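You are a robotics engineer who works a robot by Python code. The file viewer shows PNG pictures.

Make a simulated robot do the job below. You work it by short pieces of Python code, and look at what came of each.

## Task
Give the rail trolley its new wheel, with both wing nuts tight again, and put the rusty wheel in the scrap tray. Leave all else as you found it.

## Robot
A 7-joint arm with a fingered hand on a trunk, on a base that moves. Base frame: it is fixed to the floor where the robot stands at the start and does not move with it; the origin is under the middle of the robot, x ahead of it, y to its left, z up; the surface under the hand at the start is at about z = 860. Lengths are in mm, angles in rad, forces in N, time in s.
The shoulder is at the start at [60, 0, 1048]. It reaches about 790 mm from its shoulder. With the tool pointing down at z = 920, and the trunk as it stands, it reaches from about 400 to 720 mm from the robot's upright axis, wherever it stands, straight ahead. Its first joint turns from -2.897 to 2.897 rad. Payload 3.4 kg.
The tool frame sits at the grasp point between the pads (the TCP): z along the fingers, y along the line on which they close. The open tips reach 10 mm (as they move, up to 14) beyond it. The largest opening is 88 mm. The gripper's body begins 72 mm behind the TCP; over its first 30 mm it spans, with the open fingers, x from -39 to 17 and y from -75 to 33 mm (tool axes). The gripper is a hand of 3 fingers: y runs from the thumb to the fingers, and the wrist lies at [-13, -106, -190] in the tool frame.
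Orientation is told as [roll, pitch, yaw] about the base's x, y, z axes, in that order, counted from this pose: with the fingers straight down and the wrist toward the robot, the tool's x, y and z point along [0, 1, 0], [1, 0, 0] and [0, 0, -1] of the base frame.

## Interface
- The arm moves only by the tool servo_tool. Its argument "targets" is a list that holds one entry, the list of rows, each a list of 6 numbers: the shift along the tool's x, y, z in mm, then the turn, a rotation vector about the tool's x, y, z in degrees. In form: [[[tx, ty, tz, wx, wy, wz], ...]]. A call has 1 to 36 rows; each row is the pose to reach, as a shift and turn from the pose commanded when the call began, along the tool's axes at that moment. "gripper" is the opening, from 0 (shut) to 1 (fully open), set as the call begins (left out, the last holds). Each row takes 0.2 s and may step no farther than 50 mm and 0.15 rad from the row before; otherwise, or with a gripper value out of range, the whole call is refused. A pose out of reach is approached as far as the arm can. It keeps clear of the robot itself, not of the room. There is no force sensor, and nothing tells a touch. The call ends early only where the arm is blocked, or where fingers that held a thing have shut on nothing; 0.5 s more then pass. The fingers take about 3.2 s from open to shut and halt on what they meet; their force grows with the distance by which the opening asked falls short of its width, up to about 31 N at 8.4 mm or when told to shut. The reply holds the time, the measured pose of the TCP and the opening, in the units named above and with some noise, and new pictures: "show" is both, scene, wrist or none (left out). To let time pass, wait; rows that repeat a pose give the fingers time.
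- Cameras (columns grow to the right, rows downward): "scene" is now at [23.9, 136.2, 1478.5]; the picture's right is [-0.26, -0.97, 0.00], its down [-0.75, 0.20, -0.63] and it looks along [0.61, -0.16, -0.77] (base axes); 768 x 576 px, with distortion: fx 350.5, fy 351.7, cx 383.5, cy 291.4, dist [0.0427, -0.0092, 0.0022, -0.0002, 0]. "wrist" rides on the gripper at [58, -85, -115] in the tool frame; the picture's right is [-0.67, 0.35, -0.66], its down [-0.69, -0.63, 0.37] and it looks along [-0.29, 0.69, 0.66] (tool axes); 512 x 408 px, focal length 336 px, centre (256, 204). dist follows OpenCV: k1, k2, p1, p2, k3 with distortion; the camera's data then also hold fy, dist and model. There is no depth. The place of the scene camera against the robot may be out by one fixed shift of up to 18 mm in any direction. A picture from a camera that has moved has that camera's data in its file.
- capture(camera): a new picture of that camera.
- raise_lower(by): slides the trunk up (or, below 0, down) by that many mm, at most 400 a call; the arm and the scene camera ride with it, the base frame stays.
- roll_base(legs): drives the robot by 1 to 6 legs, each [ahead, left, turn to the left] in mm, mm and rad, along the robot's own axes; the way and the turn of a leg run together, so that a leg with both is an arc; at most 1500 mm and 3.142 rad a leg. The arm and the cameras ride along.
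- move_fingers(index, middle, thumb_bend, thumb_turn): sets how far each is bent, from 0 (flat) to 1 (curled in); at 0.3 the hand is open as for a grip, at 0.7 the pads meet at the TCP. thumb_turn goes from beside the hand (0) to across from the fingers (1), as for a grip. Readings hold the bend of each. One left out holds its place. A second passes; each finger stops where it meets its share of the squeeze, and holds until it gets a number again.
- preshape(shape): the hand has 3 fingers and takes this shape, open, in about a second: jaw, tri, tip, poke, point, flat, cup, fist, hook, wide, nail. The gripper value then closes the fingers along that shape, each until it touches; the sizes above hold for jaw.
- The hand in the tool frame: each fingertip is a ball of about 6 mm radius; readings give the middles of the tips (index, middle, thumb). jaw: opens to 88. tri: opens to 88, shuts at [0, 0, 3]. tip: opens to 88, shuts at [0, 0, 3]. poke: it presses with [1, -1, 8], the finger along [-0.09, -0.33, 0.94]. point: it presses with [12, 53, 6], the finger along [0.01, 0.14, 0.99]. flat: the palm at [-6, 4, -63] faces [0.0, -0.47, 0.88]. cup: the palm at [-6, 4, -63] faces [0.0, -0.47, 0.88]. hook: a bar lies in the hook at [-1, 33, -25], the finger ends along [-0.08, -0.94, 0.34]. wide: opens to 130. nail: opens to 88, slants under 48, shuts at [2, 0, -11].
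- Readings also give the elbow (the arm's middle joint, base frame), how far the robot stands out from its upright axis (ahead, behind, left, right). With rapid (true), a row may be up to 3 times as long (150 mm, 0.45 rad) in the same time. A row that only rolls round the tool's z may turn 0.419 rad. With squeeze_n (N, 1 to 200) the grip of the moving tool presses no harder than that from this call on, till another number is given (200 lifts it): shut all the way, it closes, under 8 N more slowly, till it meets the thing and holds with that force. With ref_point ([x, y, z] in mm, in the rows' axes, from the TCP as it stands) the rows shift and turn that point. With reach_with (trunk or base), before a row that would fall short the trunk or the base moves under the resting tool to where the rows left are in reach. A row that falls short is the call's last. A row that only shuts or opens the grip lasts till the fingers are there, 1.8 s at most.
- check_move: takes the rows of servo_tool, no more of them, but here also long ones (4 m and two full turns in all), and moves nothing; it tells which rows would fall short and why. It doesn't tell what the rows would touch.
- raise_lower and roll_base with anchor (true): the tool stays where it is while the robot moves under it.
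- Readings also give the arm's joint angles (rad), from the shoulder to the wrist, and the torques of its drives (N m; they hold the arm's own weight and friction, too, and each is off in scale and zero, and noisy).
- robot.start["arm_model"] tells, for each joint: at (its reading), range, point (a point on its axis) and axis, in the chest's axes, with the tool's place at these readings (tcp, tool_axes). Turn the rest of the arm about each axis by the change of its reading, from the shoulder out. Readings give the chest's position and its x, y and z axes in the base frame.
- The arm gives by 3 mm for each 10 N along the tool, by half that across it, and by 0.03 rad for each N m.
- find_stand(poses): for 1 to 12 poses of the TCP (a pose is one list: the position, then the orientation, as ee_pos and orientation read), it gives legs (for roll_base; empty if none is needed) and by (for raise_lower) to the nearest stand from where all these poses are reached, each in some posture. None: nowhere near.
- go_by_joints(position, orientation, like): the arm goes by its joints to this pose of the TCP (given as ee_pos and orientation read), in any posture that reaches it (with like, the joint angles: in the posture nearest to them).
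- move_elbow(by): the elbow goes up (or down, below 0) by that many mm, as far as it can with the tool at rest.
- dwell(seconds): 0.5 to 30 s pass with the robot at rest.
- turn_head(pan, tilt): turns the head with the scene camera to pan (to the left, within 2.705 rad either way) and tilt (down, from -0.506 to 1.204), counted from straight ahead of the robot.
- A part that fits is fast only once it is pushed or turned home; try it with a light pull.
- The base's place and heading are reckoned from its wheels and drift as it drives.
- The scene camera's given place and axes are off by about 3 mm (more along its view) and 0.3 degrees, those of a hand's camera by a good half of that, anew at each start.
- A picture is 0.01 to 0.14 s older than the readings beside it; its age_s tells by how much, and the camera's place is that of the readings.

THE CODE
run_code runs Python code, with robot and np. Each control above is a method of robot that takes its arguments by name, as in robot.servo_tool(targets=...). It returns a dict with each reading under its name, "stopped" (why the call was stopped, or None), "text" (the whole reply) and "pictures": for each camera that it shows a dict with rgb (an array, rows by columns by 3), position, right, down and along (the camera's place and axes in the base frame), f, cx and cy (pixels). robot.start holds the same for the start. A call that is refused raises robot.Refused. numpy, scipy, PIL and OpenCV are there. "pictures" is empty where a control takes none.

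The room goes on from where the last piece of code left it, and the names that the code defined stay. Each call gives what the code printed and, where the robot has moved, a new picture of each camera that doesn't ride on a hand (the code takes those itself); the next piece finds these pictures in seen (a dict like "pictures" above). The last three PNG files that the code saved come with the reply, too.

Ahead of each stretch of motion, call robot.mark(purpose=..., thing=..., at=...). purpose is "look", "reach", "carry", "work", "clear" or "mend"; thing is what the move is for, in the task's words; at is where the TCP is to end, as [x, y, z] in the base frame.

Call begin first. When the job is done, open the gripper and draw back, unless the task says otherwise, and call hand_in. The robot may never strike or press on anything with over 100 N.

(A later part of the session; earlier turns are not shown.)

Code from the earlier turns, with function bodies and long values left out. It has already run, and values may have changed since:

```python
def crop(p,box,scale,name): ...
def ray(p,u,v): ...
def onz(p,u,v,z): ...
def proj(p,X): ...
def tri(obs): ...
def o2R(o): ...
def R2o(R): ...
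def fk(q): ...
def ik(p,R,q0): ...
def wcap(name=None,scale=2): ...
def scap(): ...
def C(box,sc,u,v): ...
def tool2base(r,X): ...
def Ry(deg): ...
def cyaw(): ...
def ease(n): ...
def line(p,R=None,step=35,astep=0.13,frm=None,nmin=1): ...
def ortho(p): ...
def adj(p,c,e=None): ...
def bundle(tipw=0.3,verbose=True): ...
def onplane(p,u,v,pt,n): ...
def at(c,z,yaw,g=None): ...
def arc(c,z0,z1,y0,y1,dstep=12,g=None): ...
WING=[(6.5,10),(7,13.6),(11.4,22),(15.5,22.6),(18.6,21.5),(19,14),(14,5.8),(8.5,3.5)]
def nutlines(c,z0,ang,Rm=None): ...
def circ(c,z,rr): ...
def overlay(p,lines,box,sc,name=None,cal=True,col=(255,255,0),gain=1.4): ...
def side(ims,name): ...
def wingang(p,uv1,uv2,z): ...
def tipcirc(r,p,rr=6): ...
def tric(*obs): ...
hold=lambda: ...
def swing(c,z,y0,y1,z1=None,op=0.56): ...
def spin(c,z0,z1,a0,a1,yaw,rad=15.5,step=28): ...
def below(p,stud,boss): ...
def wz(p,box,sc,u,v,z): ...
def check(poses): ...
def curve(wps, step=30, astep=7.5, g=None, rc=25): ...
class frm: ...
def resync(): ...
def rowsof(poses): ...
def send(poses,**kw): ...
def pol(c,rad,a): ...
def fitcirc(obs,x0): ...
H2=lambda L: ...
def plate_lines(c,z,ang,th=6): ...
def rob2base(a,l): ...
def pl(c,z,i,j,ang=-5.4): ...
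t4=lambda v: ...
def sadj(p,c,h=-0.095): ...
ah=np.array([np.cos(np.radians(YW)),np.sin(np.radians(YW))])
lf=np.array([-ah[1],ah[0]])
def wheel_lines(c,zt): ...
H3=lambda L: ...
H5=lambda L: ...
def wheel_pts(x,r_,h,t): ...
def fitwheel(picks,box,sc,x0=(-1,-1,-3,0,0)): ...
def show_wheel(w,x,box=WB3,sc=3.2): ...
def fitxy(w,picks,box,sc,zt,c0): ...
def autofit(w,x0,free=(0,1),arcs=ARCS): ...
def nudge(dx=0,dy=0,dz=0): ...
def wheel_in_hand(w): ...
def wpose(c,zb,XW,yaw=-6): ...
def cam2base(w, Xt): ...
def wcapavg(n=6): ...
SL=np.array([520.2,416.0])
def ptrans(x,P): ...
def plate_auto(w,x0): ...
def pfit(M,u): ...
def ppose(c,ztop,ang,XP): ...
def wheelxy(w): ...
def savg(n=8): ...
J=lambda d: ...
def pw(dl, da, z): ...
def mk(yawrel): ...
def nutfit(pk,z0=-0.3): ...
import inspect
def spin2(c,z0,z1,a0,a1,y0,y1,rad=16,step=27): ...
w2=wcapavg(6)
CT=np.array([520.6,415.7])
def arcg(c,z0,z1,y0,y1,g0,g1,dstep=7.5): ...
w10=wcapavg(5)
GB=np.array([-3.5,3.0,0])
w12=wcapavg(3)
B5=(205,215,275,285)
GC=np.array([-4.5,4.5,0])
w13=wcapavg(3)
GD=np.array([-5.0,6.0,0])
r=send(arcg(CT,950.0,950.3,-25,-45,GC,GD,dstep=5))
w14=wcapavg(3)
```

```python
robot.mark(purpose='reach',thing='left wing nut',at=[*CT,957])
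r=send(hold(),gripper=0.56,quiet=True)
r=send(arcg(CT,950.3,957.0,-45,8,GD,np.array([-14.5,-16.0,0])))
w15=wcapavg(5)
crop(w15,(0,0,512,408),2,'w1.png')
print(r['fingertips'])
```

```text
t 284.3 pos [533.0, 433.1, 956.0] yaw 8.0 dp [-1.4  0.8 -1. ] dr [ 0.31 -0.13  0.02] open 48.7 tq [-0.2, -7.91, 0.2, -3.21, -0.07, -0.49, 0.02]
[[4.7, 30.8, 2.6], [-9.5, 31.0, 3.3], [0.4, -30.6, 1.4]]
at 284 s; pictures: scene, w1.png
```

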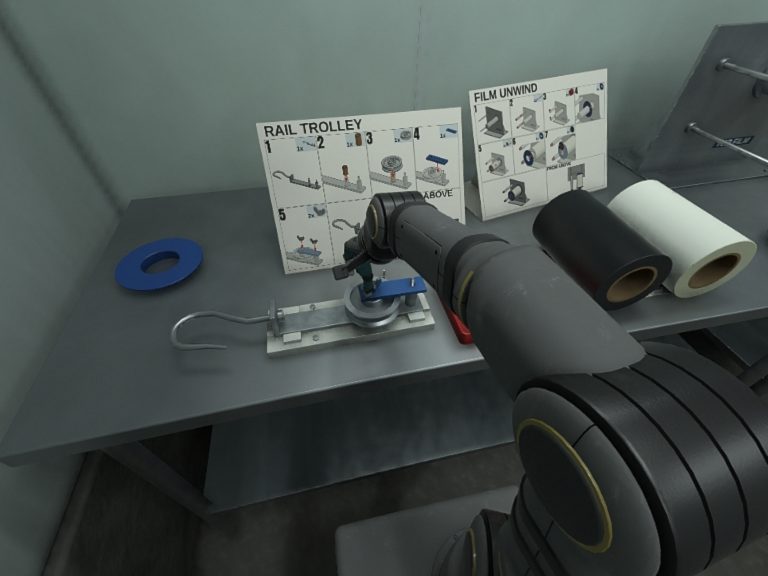

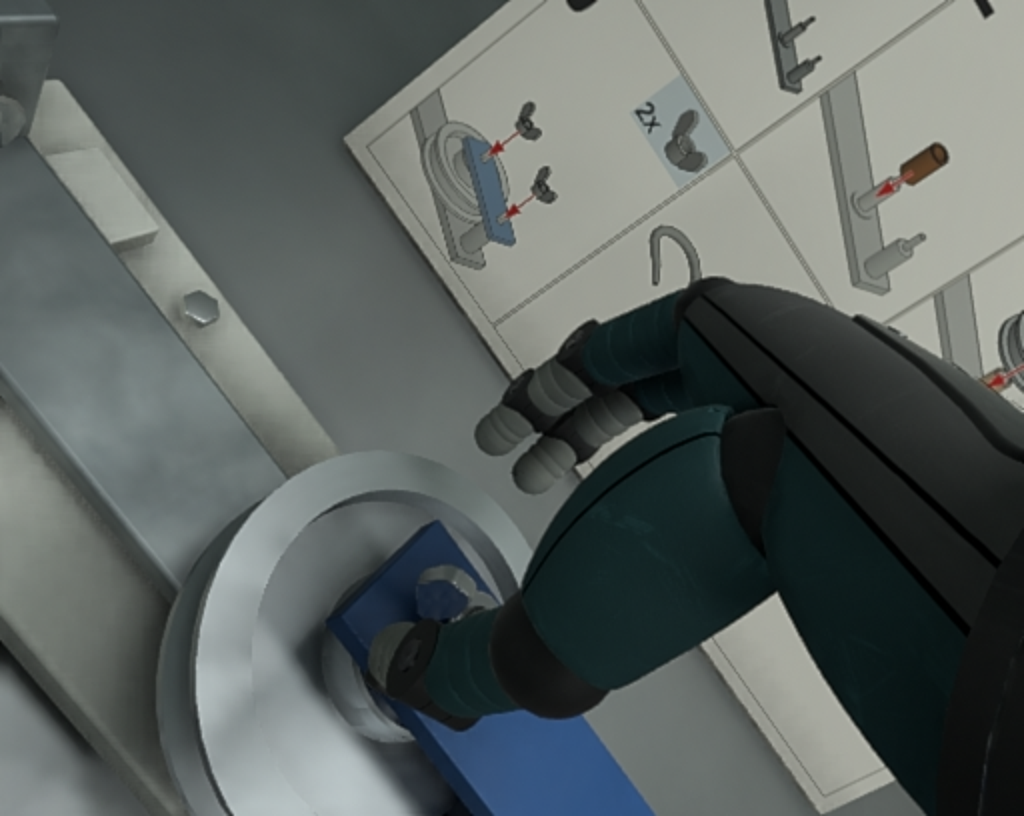

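```python
print(WING)
B6=(155,250,265,345)
overlay(w15,[],B6,9,'o1.png',gain=2.2)
side([overlay(w15,nutlines(SL,940.3,a),(195,270,265,335),5,gain=2.2) for a in (-4,4,12,20)],'o.png')
```

```text
[(6.5, 10), (7, 13.6), (11.4, 22), (15.5, 22.6), (18.6, 21.5), (19, 14), (14, 5.8), (8.5, 3.5)]
at 284 s; pictures: o1.png, o.png
```

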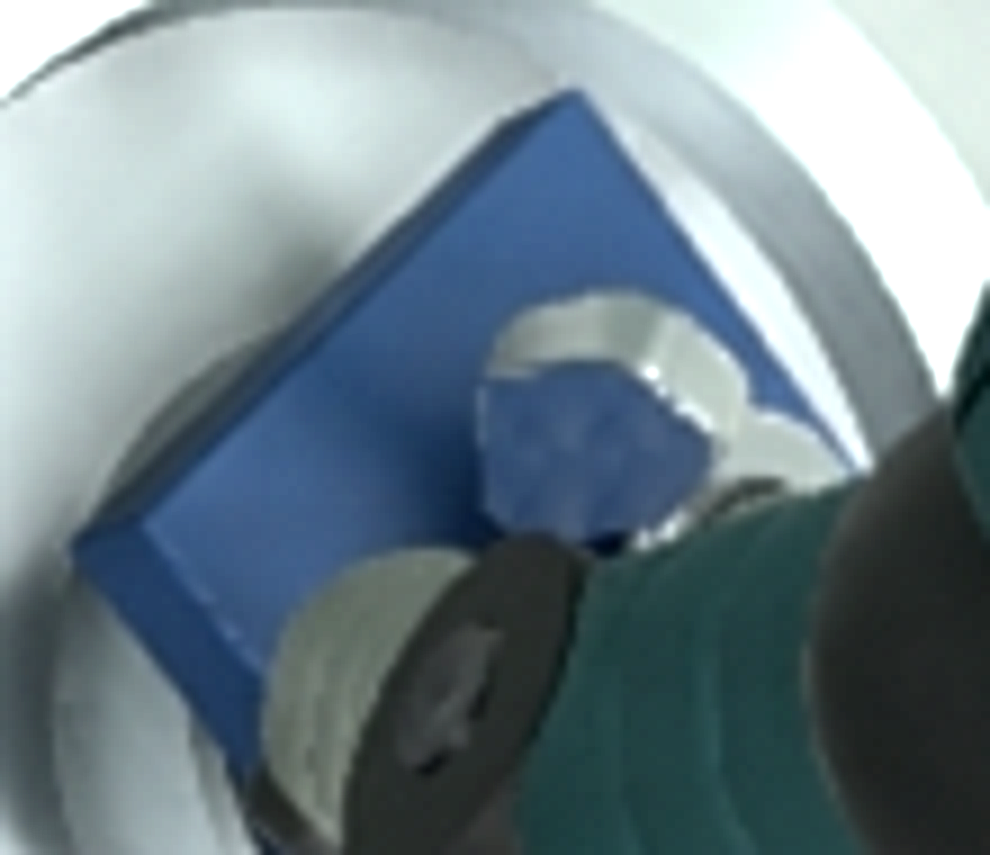

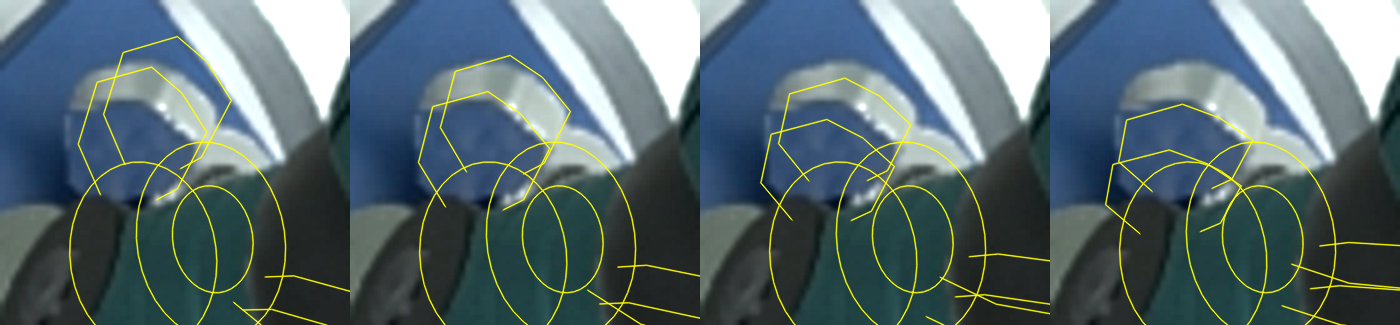

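```python
robot.mark(purpose='work',thing='left wing nut',at=list(at(CT,957,2,np.array([-13.5,-36,0]))[0]))
r=send(line(*at(CT,957,2,np.array([-13.5,-35.0,0])),step=4));print(r['fingertips'])
w16=wcapavg(4)
B7=(130,270,240,365)
side([overlay(w15,[],B6,6,gain=2.2),overlay(w16,[],B7,6,gain=2.2)],'o1.png')
```

```text
t 286.3 pos [551.9, 429.9, 957.1] yaw 2.2 dp [-3.2 -0.5  0.1] dr [-0.24  0.39  0.18] open 54.9 tq [0.24, -8.03, 0.27, -4.44, -0.05, -1.59, 0.1]
[[4.7, 30.8, 2.6], [-9.5, 31.0, 3.3], [0.0, -38.3, 1.3]]
at 286 s; pictures: scene, o1.png
```

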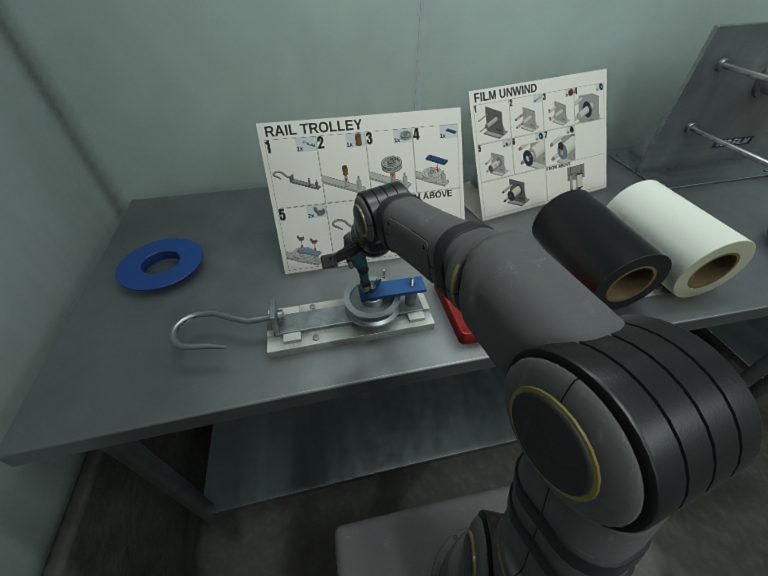

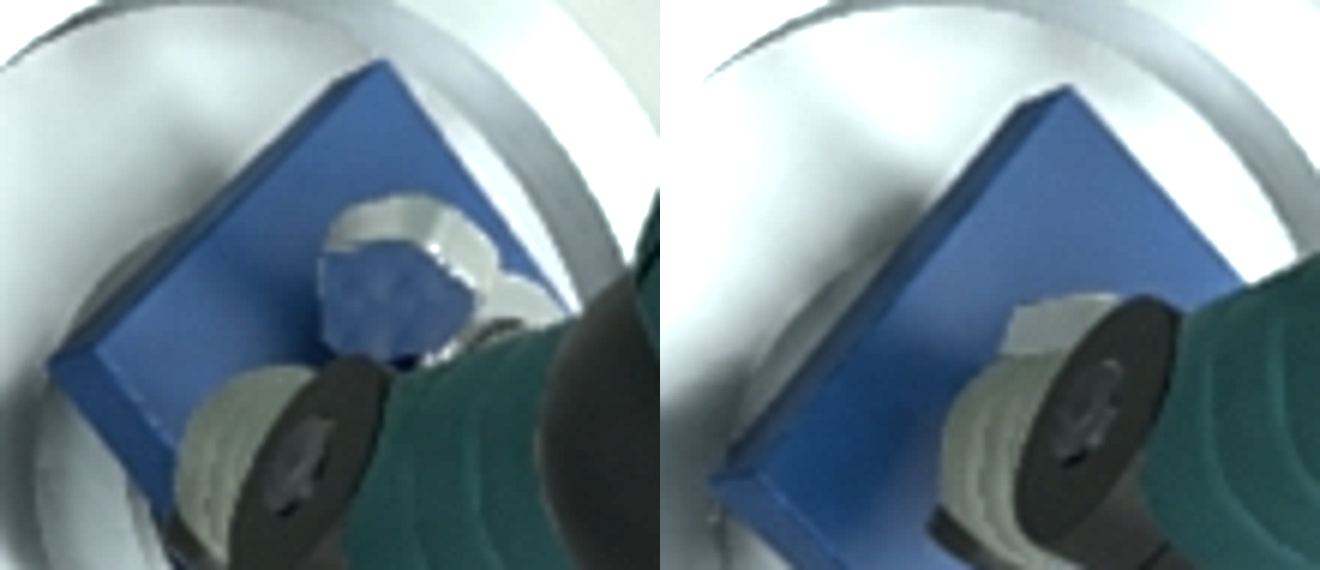

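```python
r=robot.move_fingers(thumb_bend=0.75);print(r['text'])
w17=wcapavg(4)
B7=(130,260,240,365)
side([overlay(w16,[],B7,6,gain=2.2),overlay(w17,[],B7,6,gain=2.2)],'o1.png')
```

```text
time_s: 287.3
ee_pos: [551.4, 429.9, 957.1]
orientation: [-0.004, 0.009, 0.038]
opening: 53.8
shape: fingers
bend: [0.47, 0.48, 0.44, 0.99]
fingertips: [[4.7, 30.8, 2.6], [-9.5, 31.0, 3.3], [-1.7, -38.0, 2.3]]
joint angles: [0.358, 0.054, 0.56, 1.824, -0.099, 0.639, 0.105]
joint torques: [0.31, -7.7, 0.22, -4.86, -0.12, -1.83, 0.11]
elbow: [143.0, 381.7, 1205.8]
trunk travel left (down, up): [-420.0, 170.0]
robot x, y, heading: [39.6, 394.7, -0.108]
stands out: [566.0, 245.0, 263.0, 262.0]
chest position: [34.6, 393.0, 946.6]
chest axes: [[0.9944, -0.106, 0.0018], [0.106, 0.9944, -0.0004], [-0.0017, 0.0006, 1.0]]
head pan, tilt: [-0.201, 0.799]
at 287 s; pictures: scene, o1.png
```

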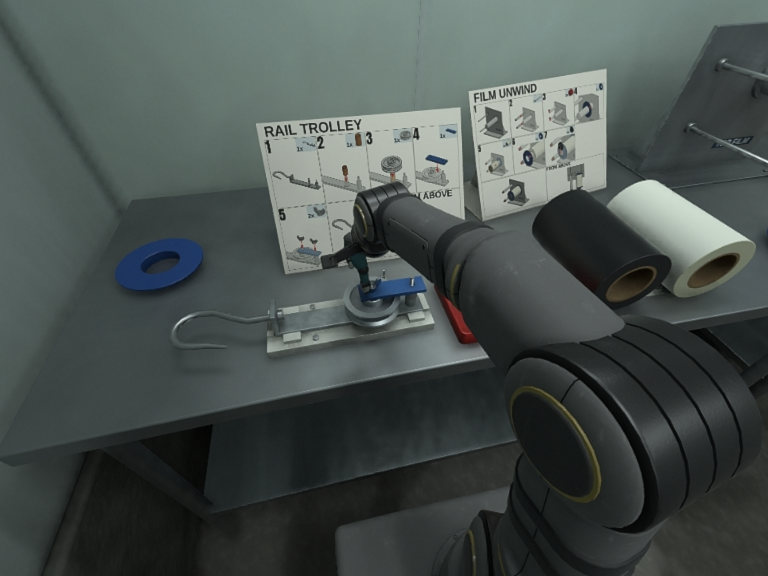

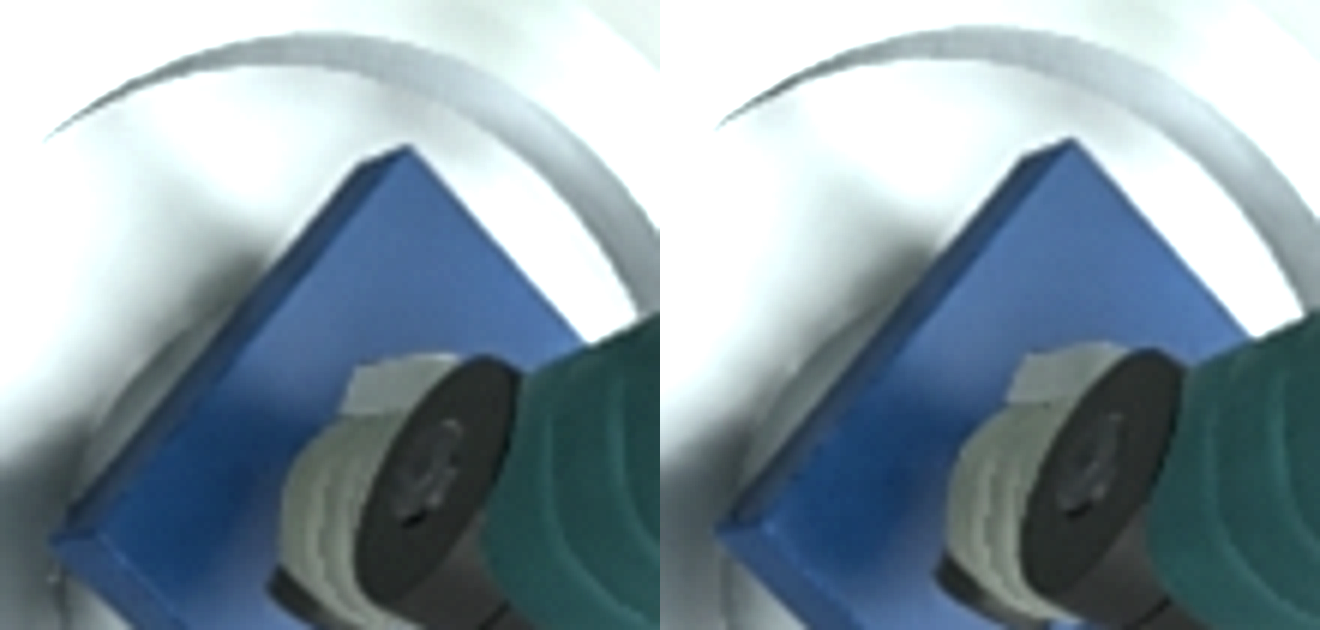

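```python
r=send(line(*at(CT,957,-3,np.array([-13.0,-44.0,0])),step=4));print(r['fingertips'],r['bend'])
w18=wcapavg(4)
B8=(120,270,230,375)
side([overlay(w17,[],B8,6,gain=2.2),overlay(w18,[],B8,6,gain=2.2)],'o1.png')
```

```text
t 288.6 pos [562.0, 427.0, 958.8] yaw -3.0 dp [-3.2  0.6  1.8] dr [-0.21  0.3  -0.04] open 56.2 tq [0.15, -5.42, -0.19, -4.14, -0.52, -1.68, 0.13]
[[4.7, 30.8, 2.6], [-9.5, 31.0, 3.3], [-1.3, -39.8, 2.0]] [0.47, 0.48, 0.42, 1.0]
at 289 s; pictures: scene, o1.png
```

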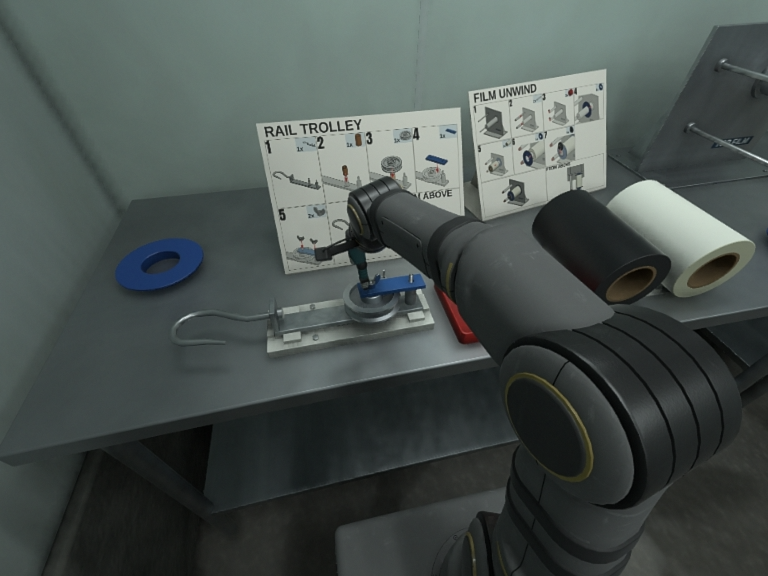

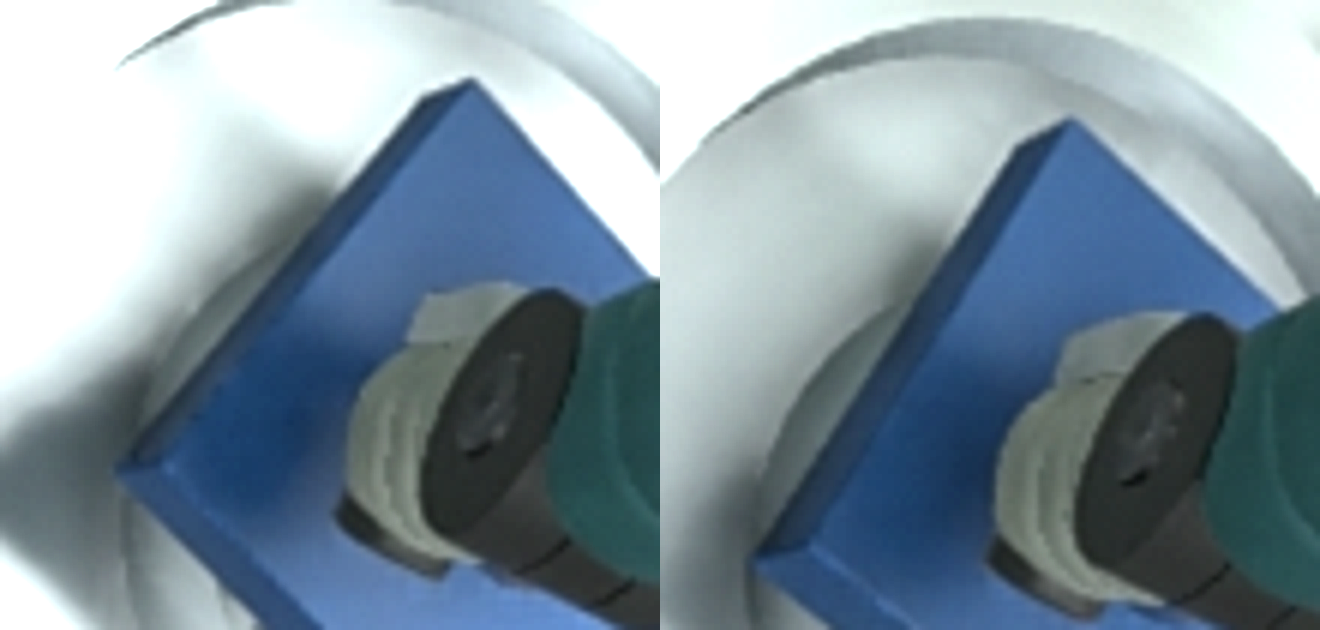

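```python
robot.mark(purpose='mend',thing='rail trolley',at=[*CT,957])
r=send(line(*at(CT,957,4,np.array([-13.5,-20.0,0])),step=3.5),gripper=0.56);print(r['fingertips'],r['bend'],r['shape'])
w19=wcapavg(5)
side([overlay(w15,[],B6,6,gain=2.2),overlay(w19,[],B6,6,gain=2.2)],'o1.png')
crop(w19,(0,0,512,408),2,'w1.png')
```

```text
t 291.0 pos [539.7, 431.0, 955.8] yaw 4.3 dp [ 0.1  0.4 -1.2] dr [-0.29 -0.02  0.3 ] open 48.9 tq [-0.02, -8.23, 0.08, -3.28, 0.05, -0.46, -0.03]
[[4.7, 30.8, 2.6], [-9.5, 31.0, 3.3], [0.6, -29.9, 1.6]] [0.48, 0.48, 0.49, 1.0] jaw
at 291 s; pictures: scene, o1.png, w1.png
```

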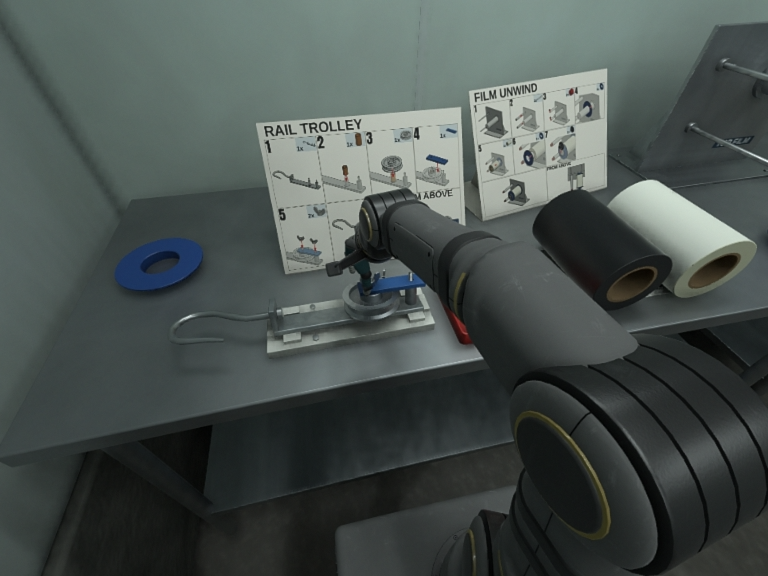

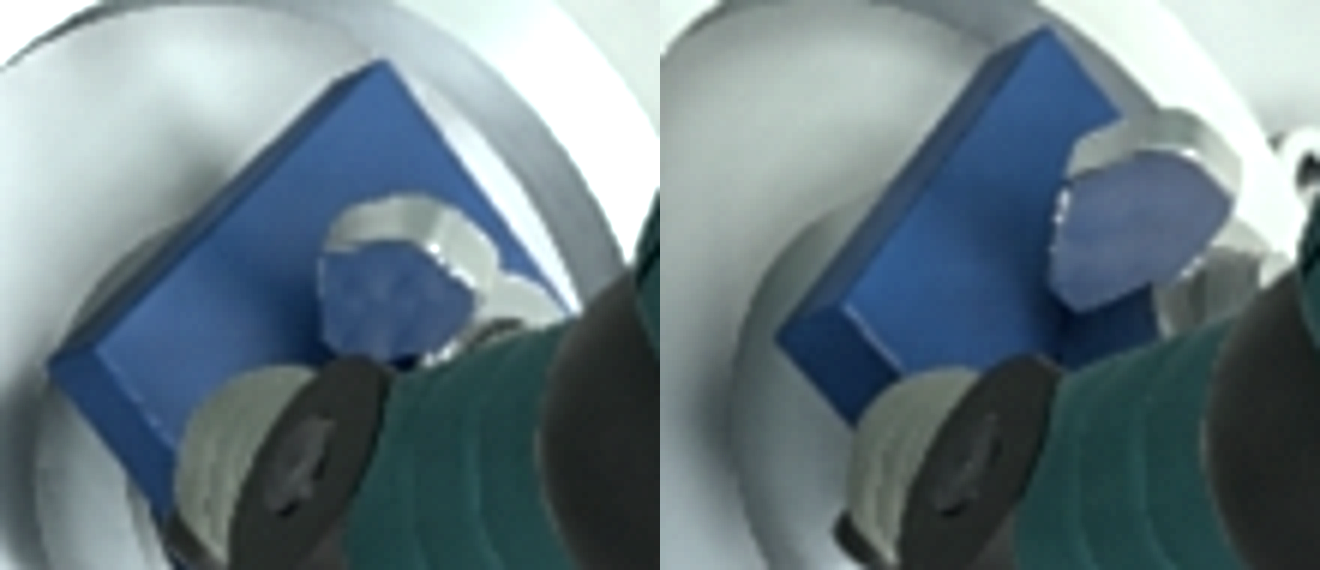

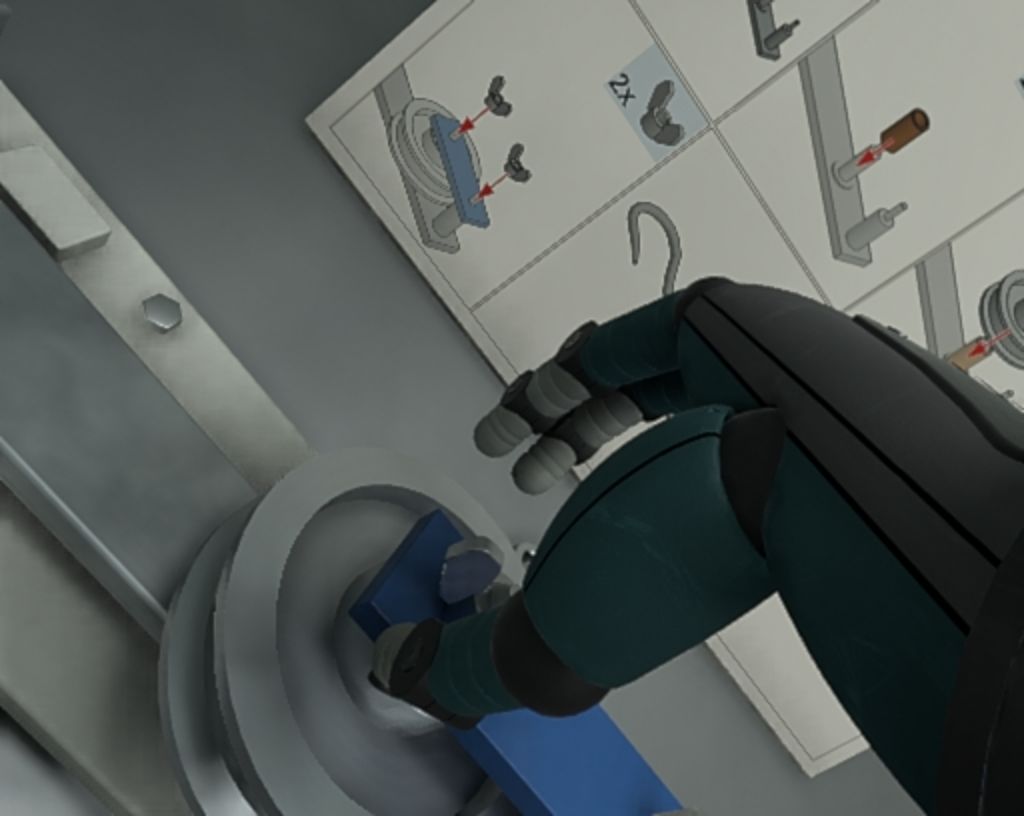

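```python
s1=savg()
crop(s1,(160,250,450,370),5,'s1.png')
w20=wcapavg(6)
overlay(w20,[],(0,40,200,408),3,'o1.png',gain=2.0)
crop(w20,(0,0,512,408),2,'w1.png')
```

```text
at 291 s; pictures: s1.png, o1.png, w1.png
```

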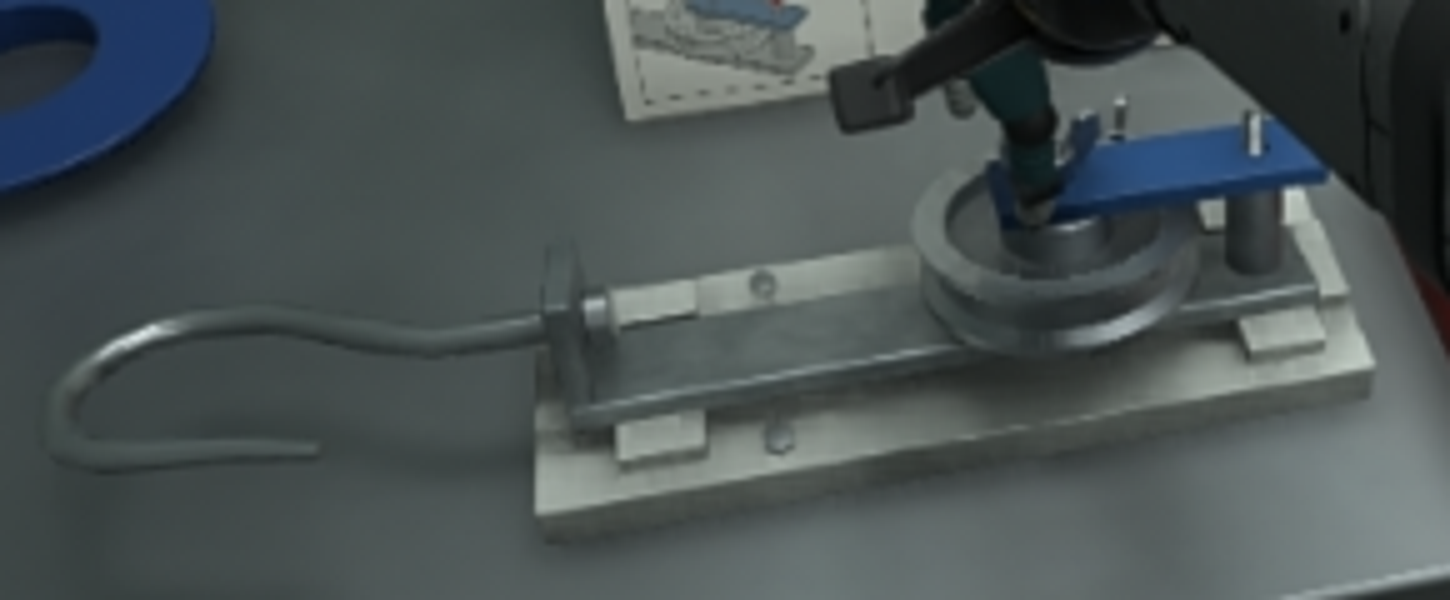

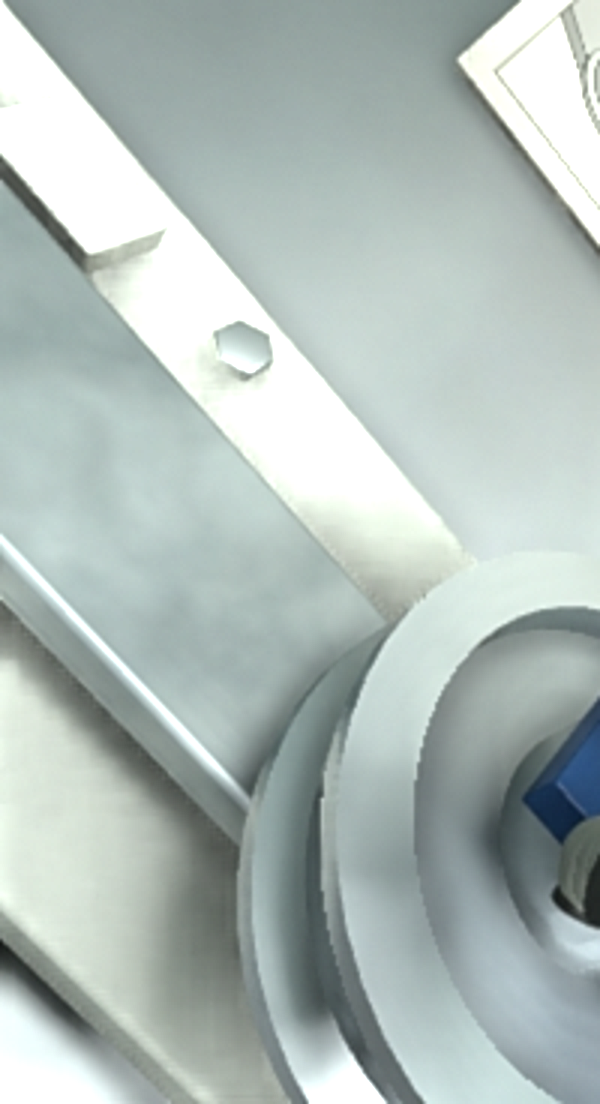

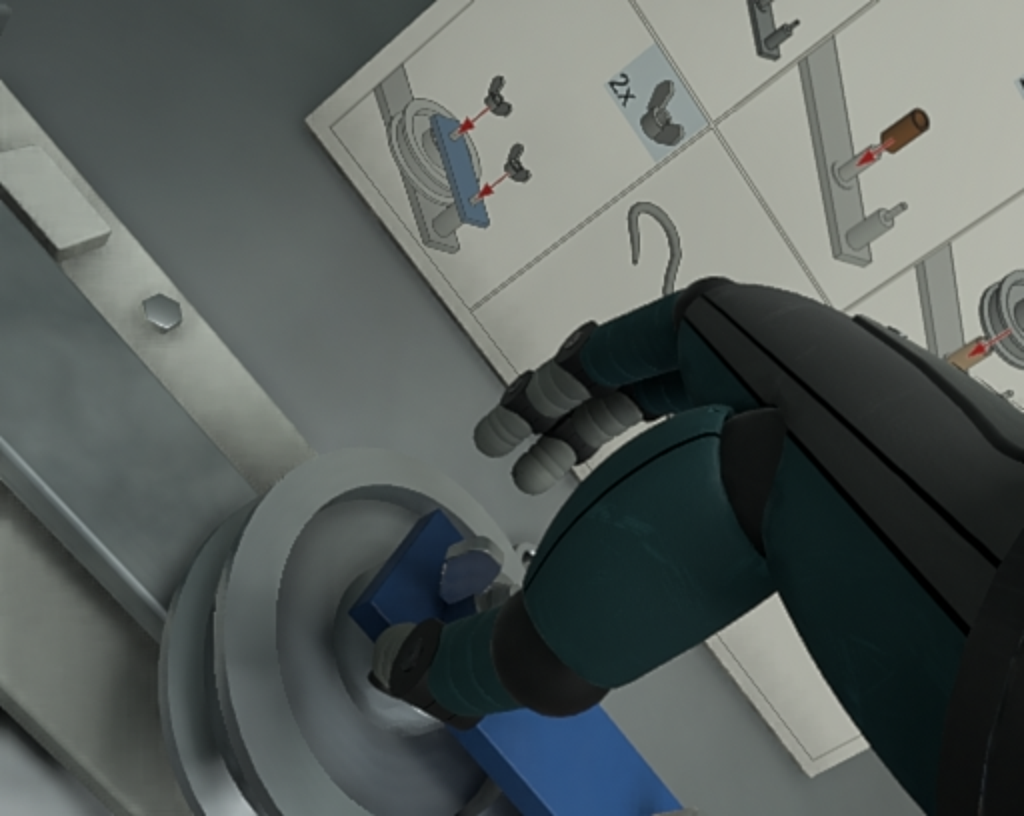

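```python
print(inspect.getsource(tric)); print(ah,lf)
A1=(60,30,240,190)
overlay(w2,[],A1,6,'o1.png',gain=1.6)
A2=(0,50,120,200)
side([overlay(w15,[],A2,6,gain=1.6),overlay(w20,[],A2,6,gain=1.6)],'o2.png')
crop(w10,(0,0,512,408),2,'w1.png')
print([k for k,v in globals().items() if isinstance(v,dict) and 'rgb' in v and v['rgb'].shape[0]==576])
```

```text
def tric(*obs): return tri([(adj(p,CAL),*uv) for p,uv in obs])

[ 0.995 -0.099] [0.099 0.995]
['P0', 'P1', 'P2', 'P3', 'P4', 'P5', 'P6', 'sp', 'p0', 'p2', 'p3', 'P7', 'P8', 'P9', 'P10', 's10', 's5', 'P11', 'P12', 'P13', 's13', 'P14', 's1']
at 291 s; pictures: o1.png, o2.png, w1.png
```

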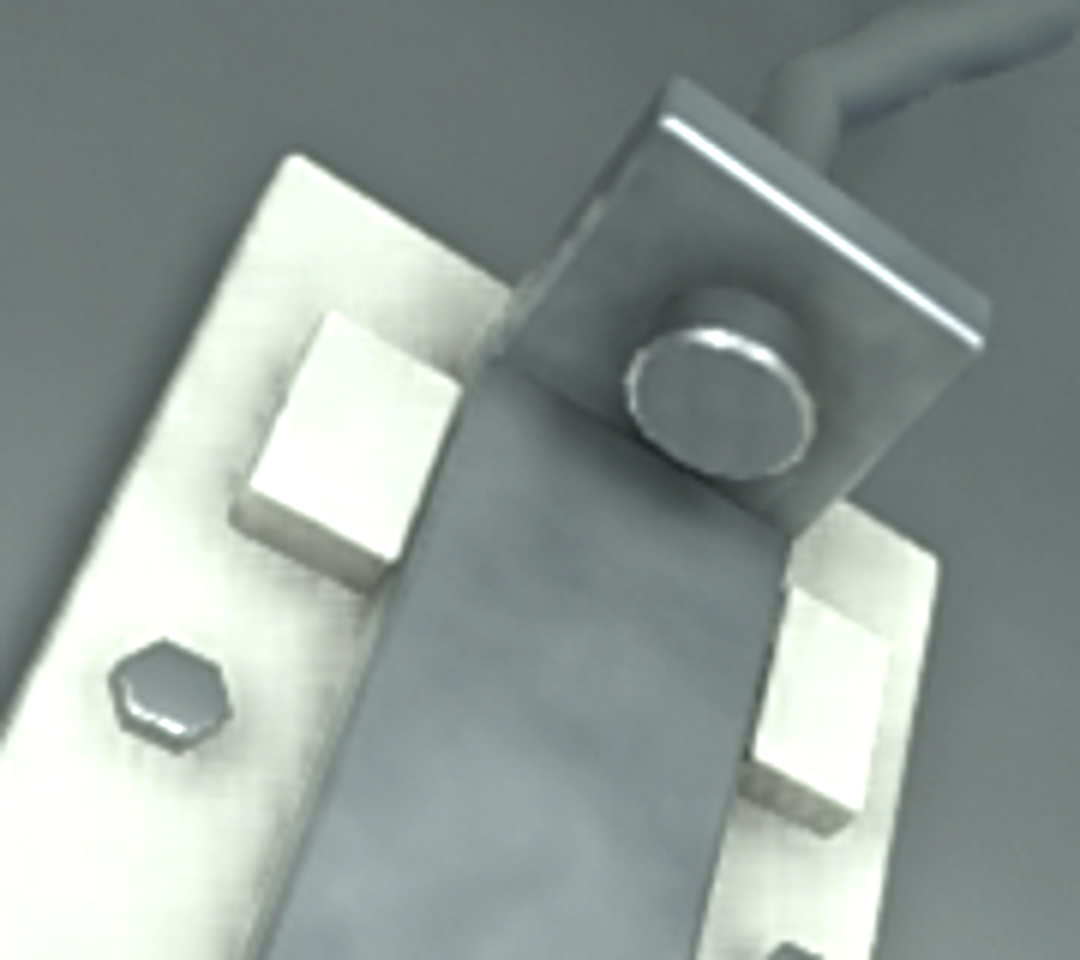

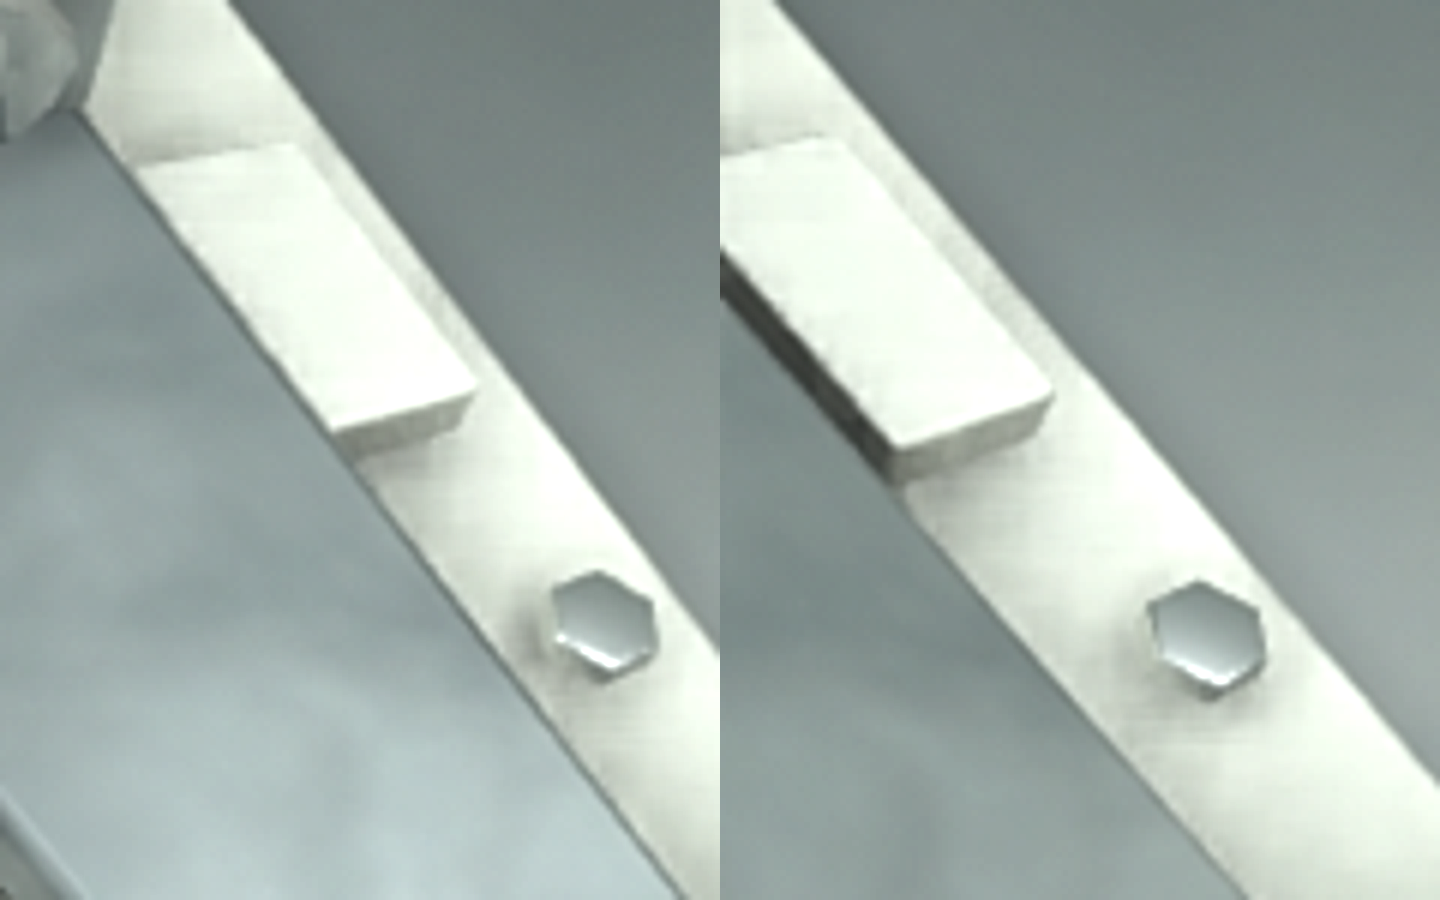

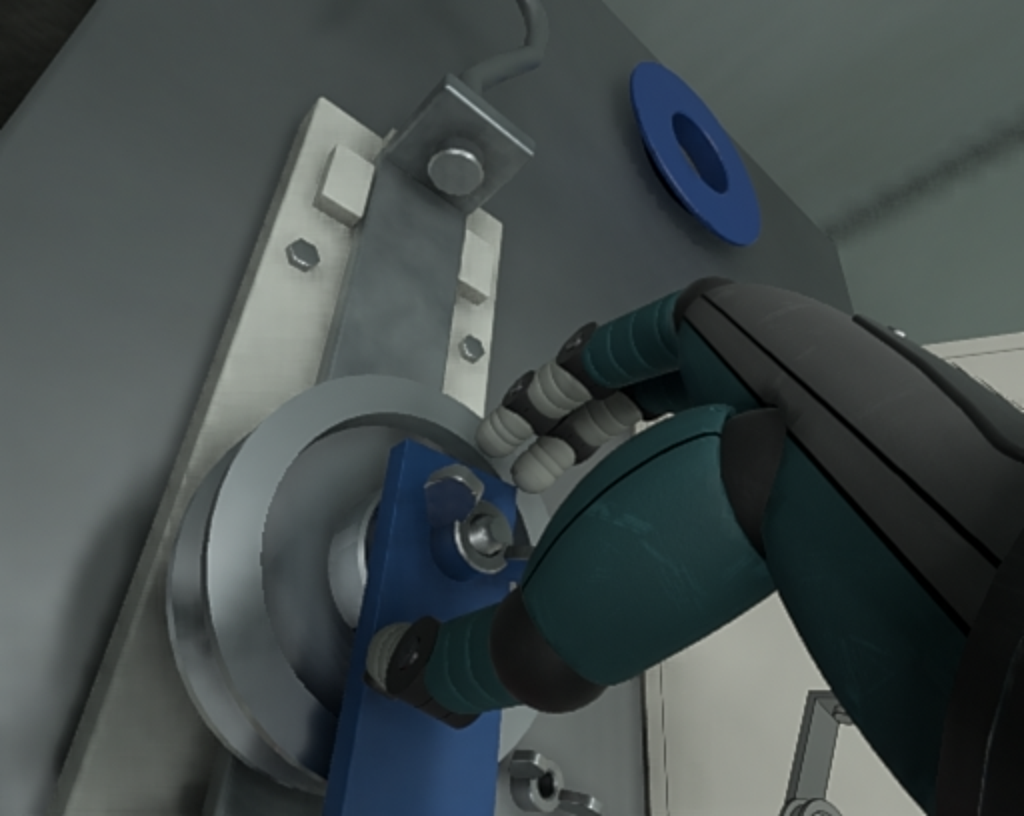

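```python
def loc(P): P=np.array(P); d=P[:2]-SL; return np.array([d@ah,d@lf,P[2]]).round(1)
# far-left block top near/right corner
t=tric((w2,C(A1,6,756,757)),(w15,C(A2,6,333,430)),(w20,C(A2,6,898-720,446)));print(t)
t=tric((w2,C(A1,6,860,812)),(w15,C(A2,6,476,388)),(w20,C(A2,6,1054-720,393)));print(t)
for zb in (884,886):
  print('z',zb)
  for nm,uv in dict(farblk_in_r=(756,757),farblk_in_l=(797,590),farblk_out_r=(860,812),nearblk_in_r=(395,560),nearblk_in_l=(460,385),nearblk_out_r=(248,487)).items(): print(nm,loc(wz(w2,A1,6,*uv,zb)))
for zb in (876,878,880):
  print('foot',zb,loc(wz(w2,A1,6,833,836,zb)),loc(wz(w2,A1,6,232,520,zb)),loc(wz(w2,A1,6,368,596,zb)))
for zb in (884,886,888):
  print('bar',zb,loc(wz(w2,A1,6,790,540,zb)),loc(wz(w2,A1,6,697,950,zb)),loc(wz(w2,A1,6,500,355,zb)),loc(wz(w2,A1,6,270,950,zb)),loc(wz(w15,A2,6,680,890,zb)),loc(wz(w15,A2,6,85,108,zb)))
print('now')
for zb in (884,886):
  print('far edge',loc(wz(w20,A2,6,905-720,505,zb)),loc(wz(w20,A2,6,1245-720,895,zb)),'blk',loc(wz(w20,A2,6,898-720,446,zb)))
A3=(0,40,200,408)
for zb in (892,894):
  print('near top edge',loc(wz(w20,A3,3,0,540,zb)),loc(wz(w20,A3,3,245,800,zb)))
for zb in (884,886):
  print('near bottom edge',loc(wz(w20,A3,3,0,595,zb)),loc(wz(w20,A3,3,238,843,zb)),'far',loc(wz(w20,A3,3,388,622,zb)))
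print('plate corners before',loc(wz(w15,B6,6,97,346,939.5)),loc(wz(w15,B6,6,386,60,939.5)))
print('plate corners now',loc(wz(w19,B6,6,846-660,303,946)),loc(wz(w19,B6,6,1048-660,25,939.5)))
```

```text
(array([557.766, 551.206, 884.903]), [0.09049368956735414, 0.8478418437262634, 0.8339910117586407])
(array([573.252, 549.513, 885.433]), [0.06758628449825195, 0.7755451838221399, 0.8128535305430258])
z 884
farblk_in_r [ 24.3 138.9 884. ]
farblk_in_l [ 24.5 168.8 884. ]
farblk_out_r [ 40.3 139.3 884. ]
nearblk_in_r [-24.2 138.6 884. ]
nearblk_in_l [-24.6 168.7 884. ]
nearblk_out_r [-41.1 137.6 884. ]
z 886
farblk_in_r [ 23.5 137.2 886. ]
farblk_in_l [ 23.6 166.8 886. ]
farblk_out_r [ 39.2 137.6 886. ]
nearblk_in_r [-24.5 136.9 886. ]
nearblk_in_l [-24.9 166.7 886. ]
nearblk_out_r [-41.2 135.9 886. ]
foot 876 [ 41.1 140.1 876. ] [-40.4 138.9 876. ] [-24.2 138.5 876. ]
foot 878 [ 40.1 138.4 878. ] [-40.6 137.2 878. ] [-24.5 136.8 878. ]
foot 880 [ 39.1 136.8 880. ] [-40.8 135.6 880. ] [-24.9 135.2 880. ]
bar 884 [ 21.8 176.3 884. ] [ 22.7 107.8 884. ] [-21.5 176.9 884. ] [-21.8  84.7 884. ] [ 25.3  83.3 884. ] [ 25.1 175.7 884. ]
bar 886 [ 20.9 174.2 886. ] [ 21.9 106.4 886. ] [-21.9 174.9 886. ] [-22.2  83.5 886. ] [ 24.2  83.  886. ] [ 23.9 174.3 886. ]
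bar 888 [ 20.1 172.1 888. ] [ 21.1 105.  888. ] [-22.3 172.7 888. ] [-22.6  82.4 888. ] [ 23.   82.7 888. ] [ 22.7 173.  888. ]
now
far edge [ 20.3 133.5 884. ] [ 20.6  88.3 884. ] blk [ 23.5 138.7 884. ]
far edge [ 19.3 132.8 886. ] [ 19.7  88.  886. ] blk [ 22.4 137.9 886. ]
near top edge [-21.9  98.9 892. ] [-21.6  44.9 892. ]
near top edge [-22.6  98.5 894. ] [-22.2  45.  894. ]
near bottom edge [-24.8  93.2 884. ] [-24.2  39.6 884. ] far [ 20.8  52.3 884. ]
near bottom edge [-25.3  92.8 886. ] [-24.8  39.8 886. ] far [ 19.8  52.4 886. ]
plate corners before [-16.3  22.2 939.5] [ 19.4  22.2 939.5]
plate corners now [ -7.8  23.  946. ] [ 26.1  23.6 939.5]
at 291 s; pictures: none, as the robot has not moved
```

```python
def L(a,l): return SL+a*ah+l*lf
Z0=np.zeros(3)
robot.mark(purpose='mend',thing='rail trolley',at=[*L(-45,68),893])
ps=curve([(*L(10,48),970,0),(*L(-45,70),945,-5.7),(*L(-45,68),893.5,-5.7)],g=Z0,step=22)
r=send(ps,gripper=0,squeeze_n=20);print(r['fingertips'])
w21=wcapavg(5);crop(w21,(0,0,512,408),2,'w1.png')
s2=savg();crop(s2,(160,250,450,370),5,'s1.png')
```

```text
t 293.1 pos [482.0, 489.3, 893.2] yaw -5.8 dp [-0.2  1.2 -0.3] dr [-0.23 -0.03 -0.09] open 0.2 tq [0.48, -3.3, -0.43, -3.19, -0.27, -0.42, 0.03]
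[[4.9, 2.6, 4.1], [-8.4, 1.7, 3.1], [0.2, -6.9, 2.6]]
at 293 s; pictures: scene, w1.png, s1.png
```

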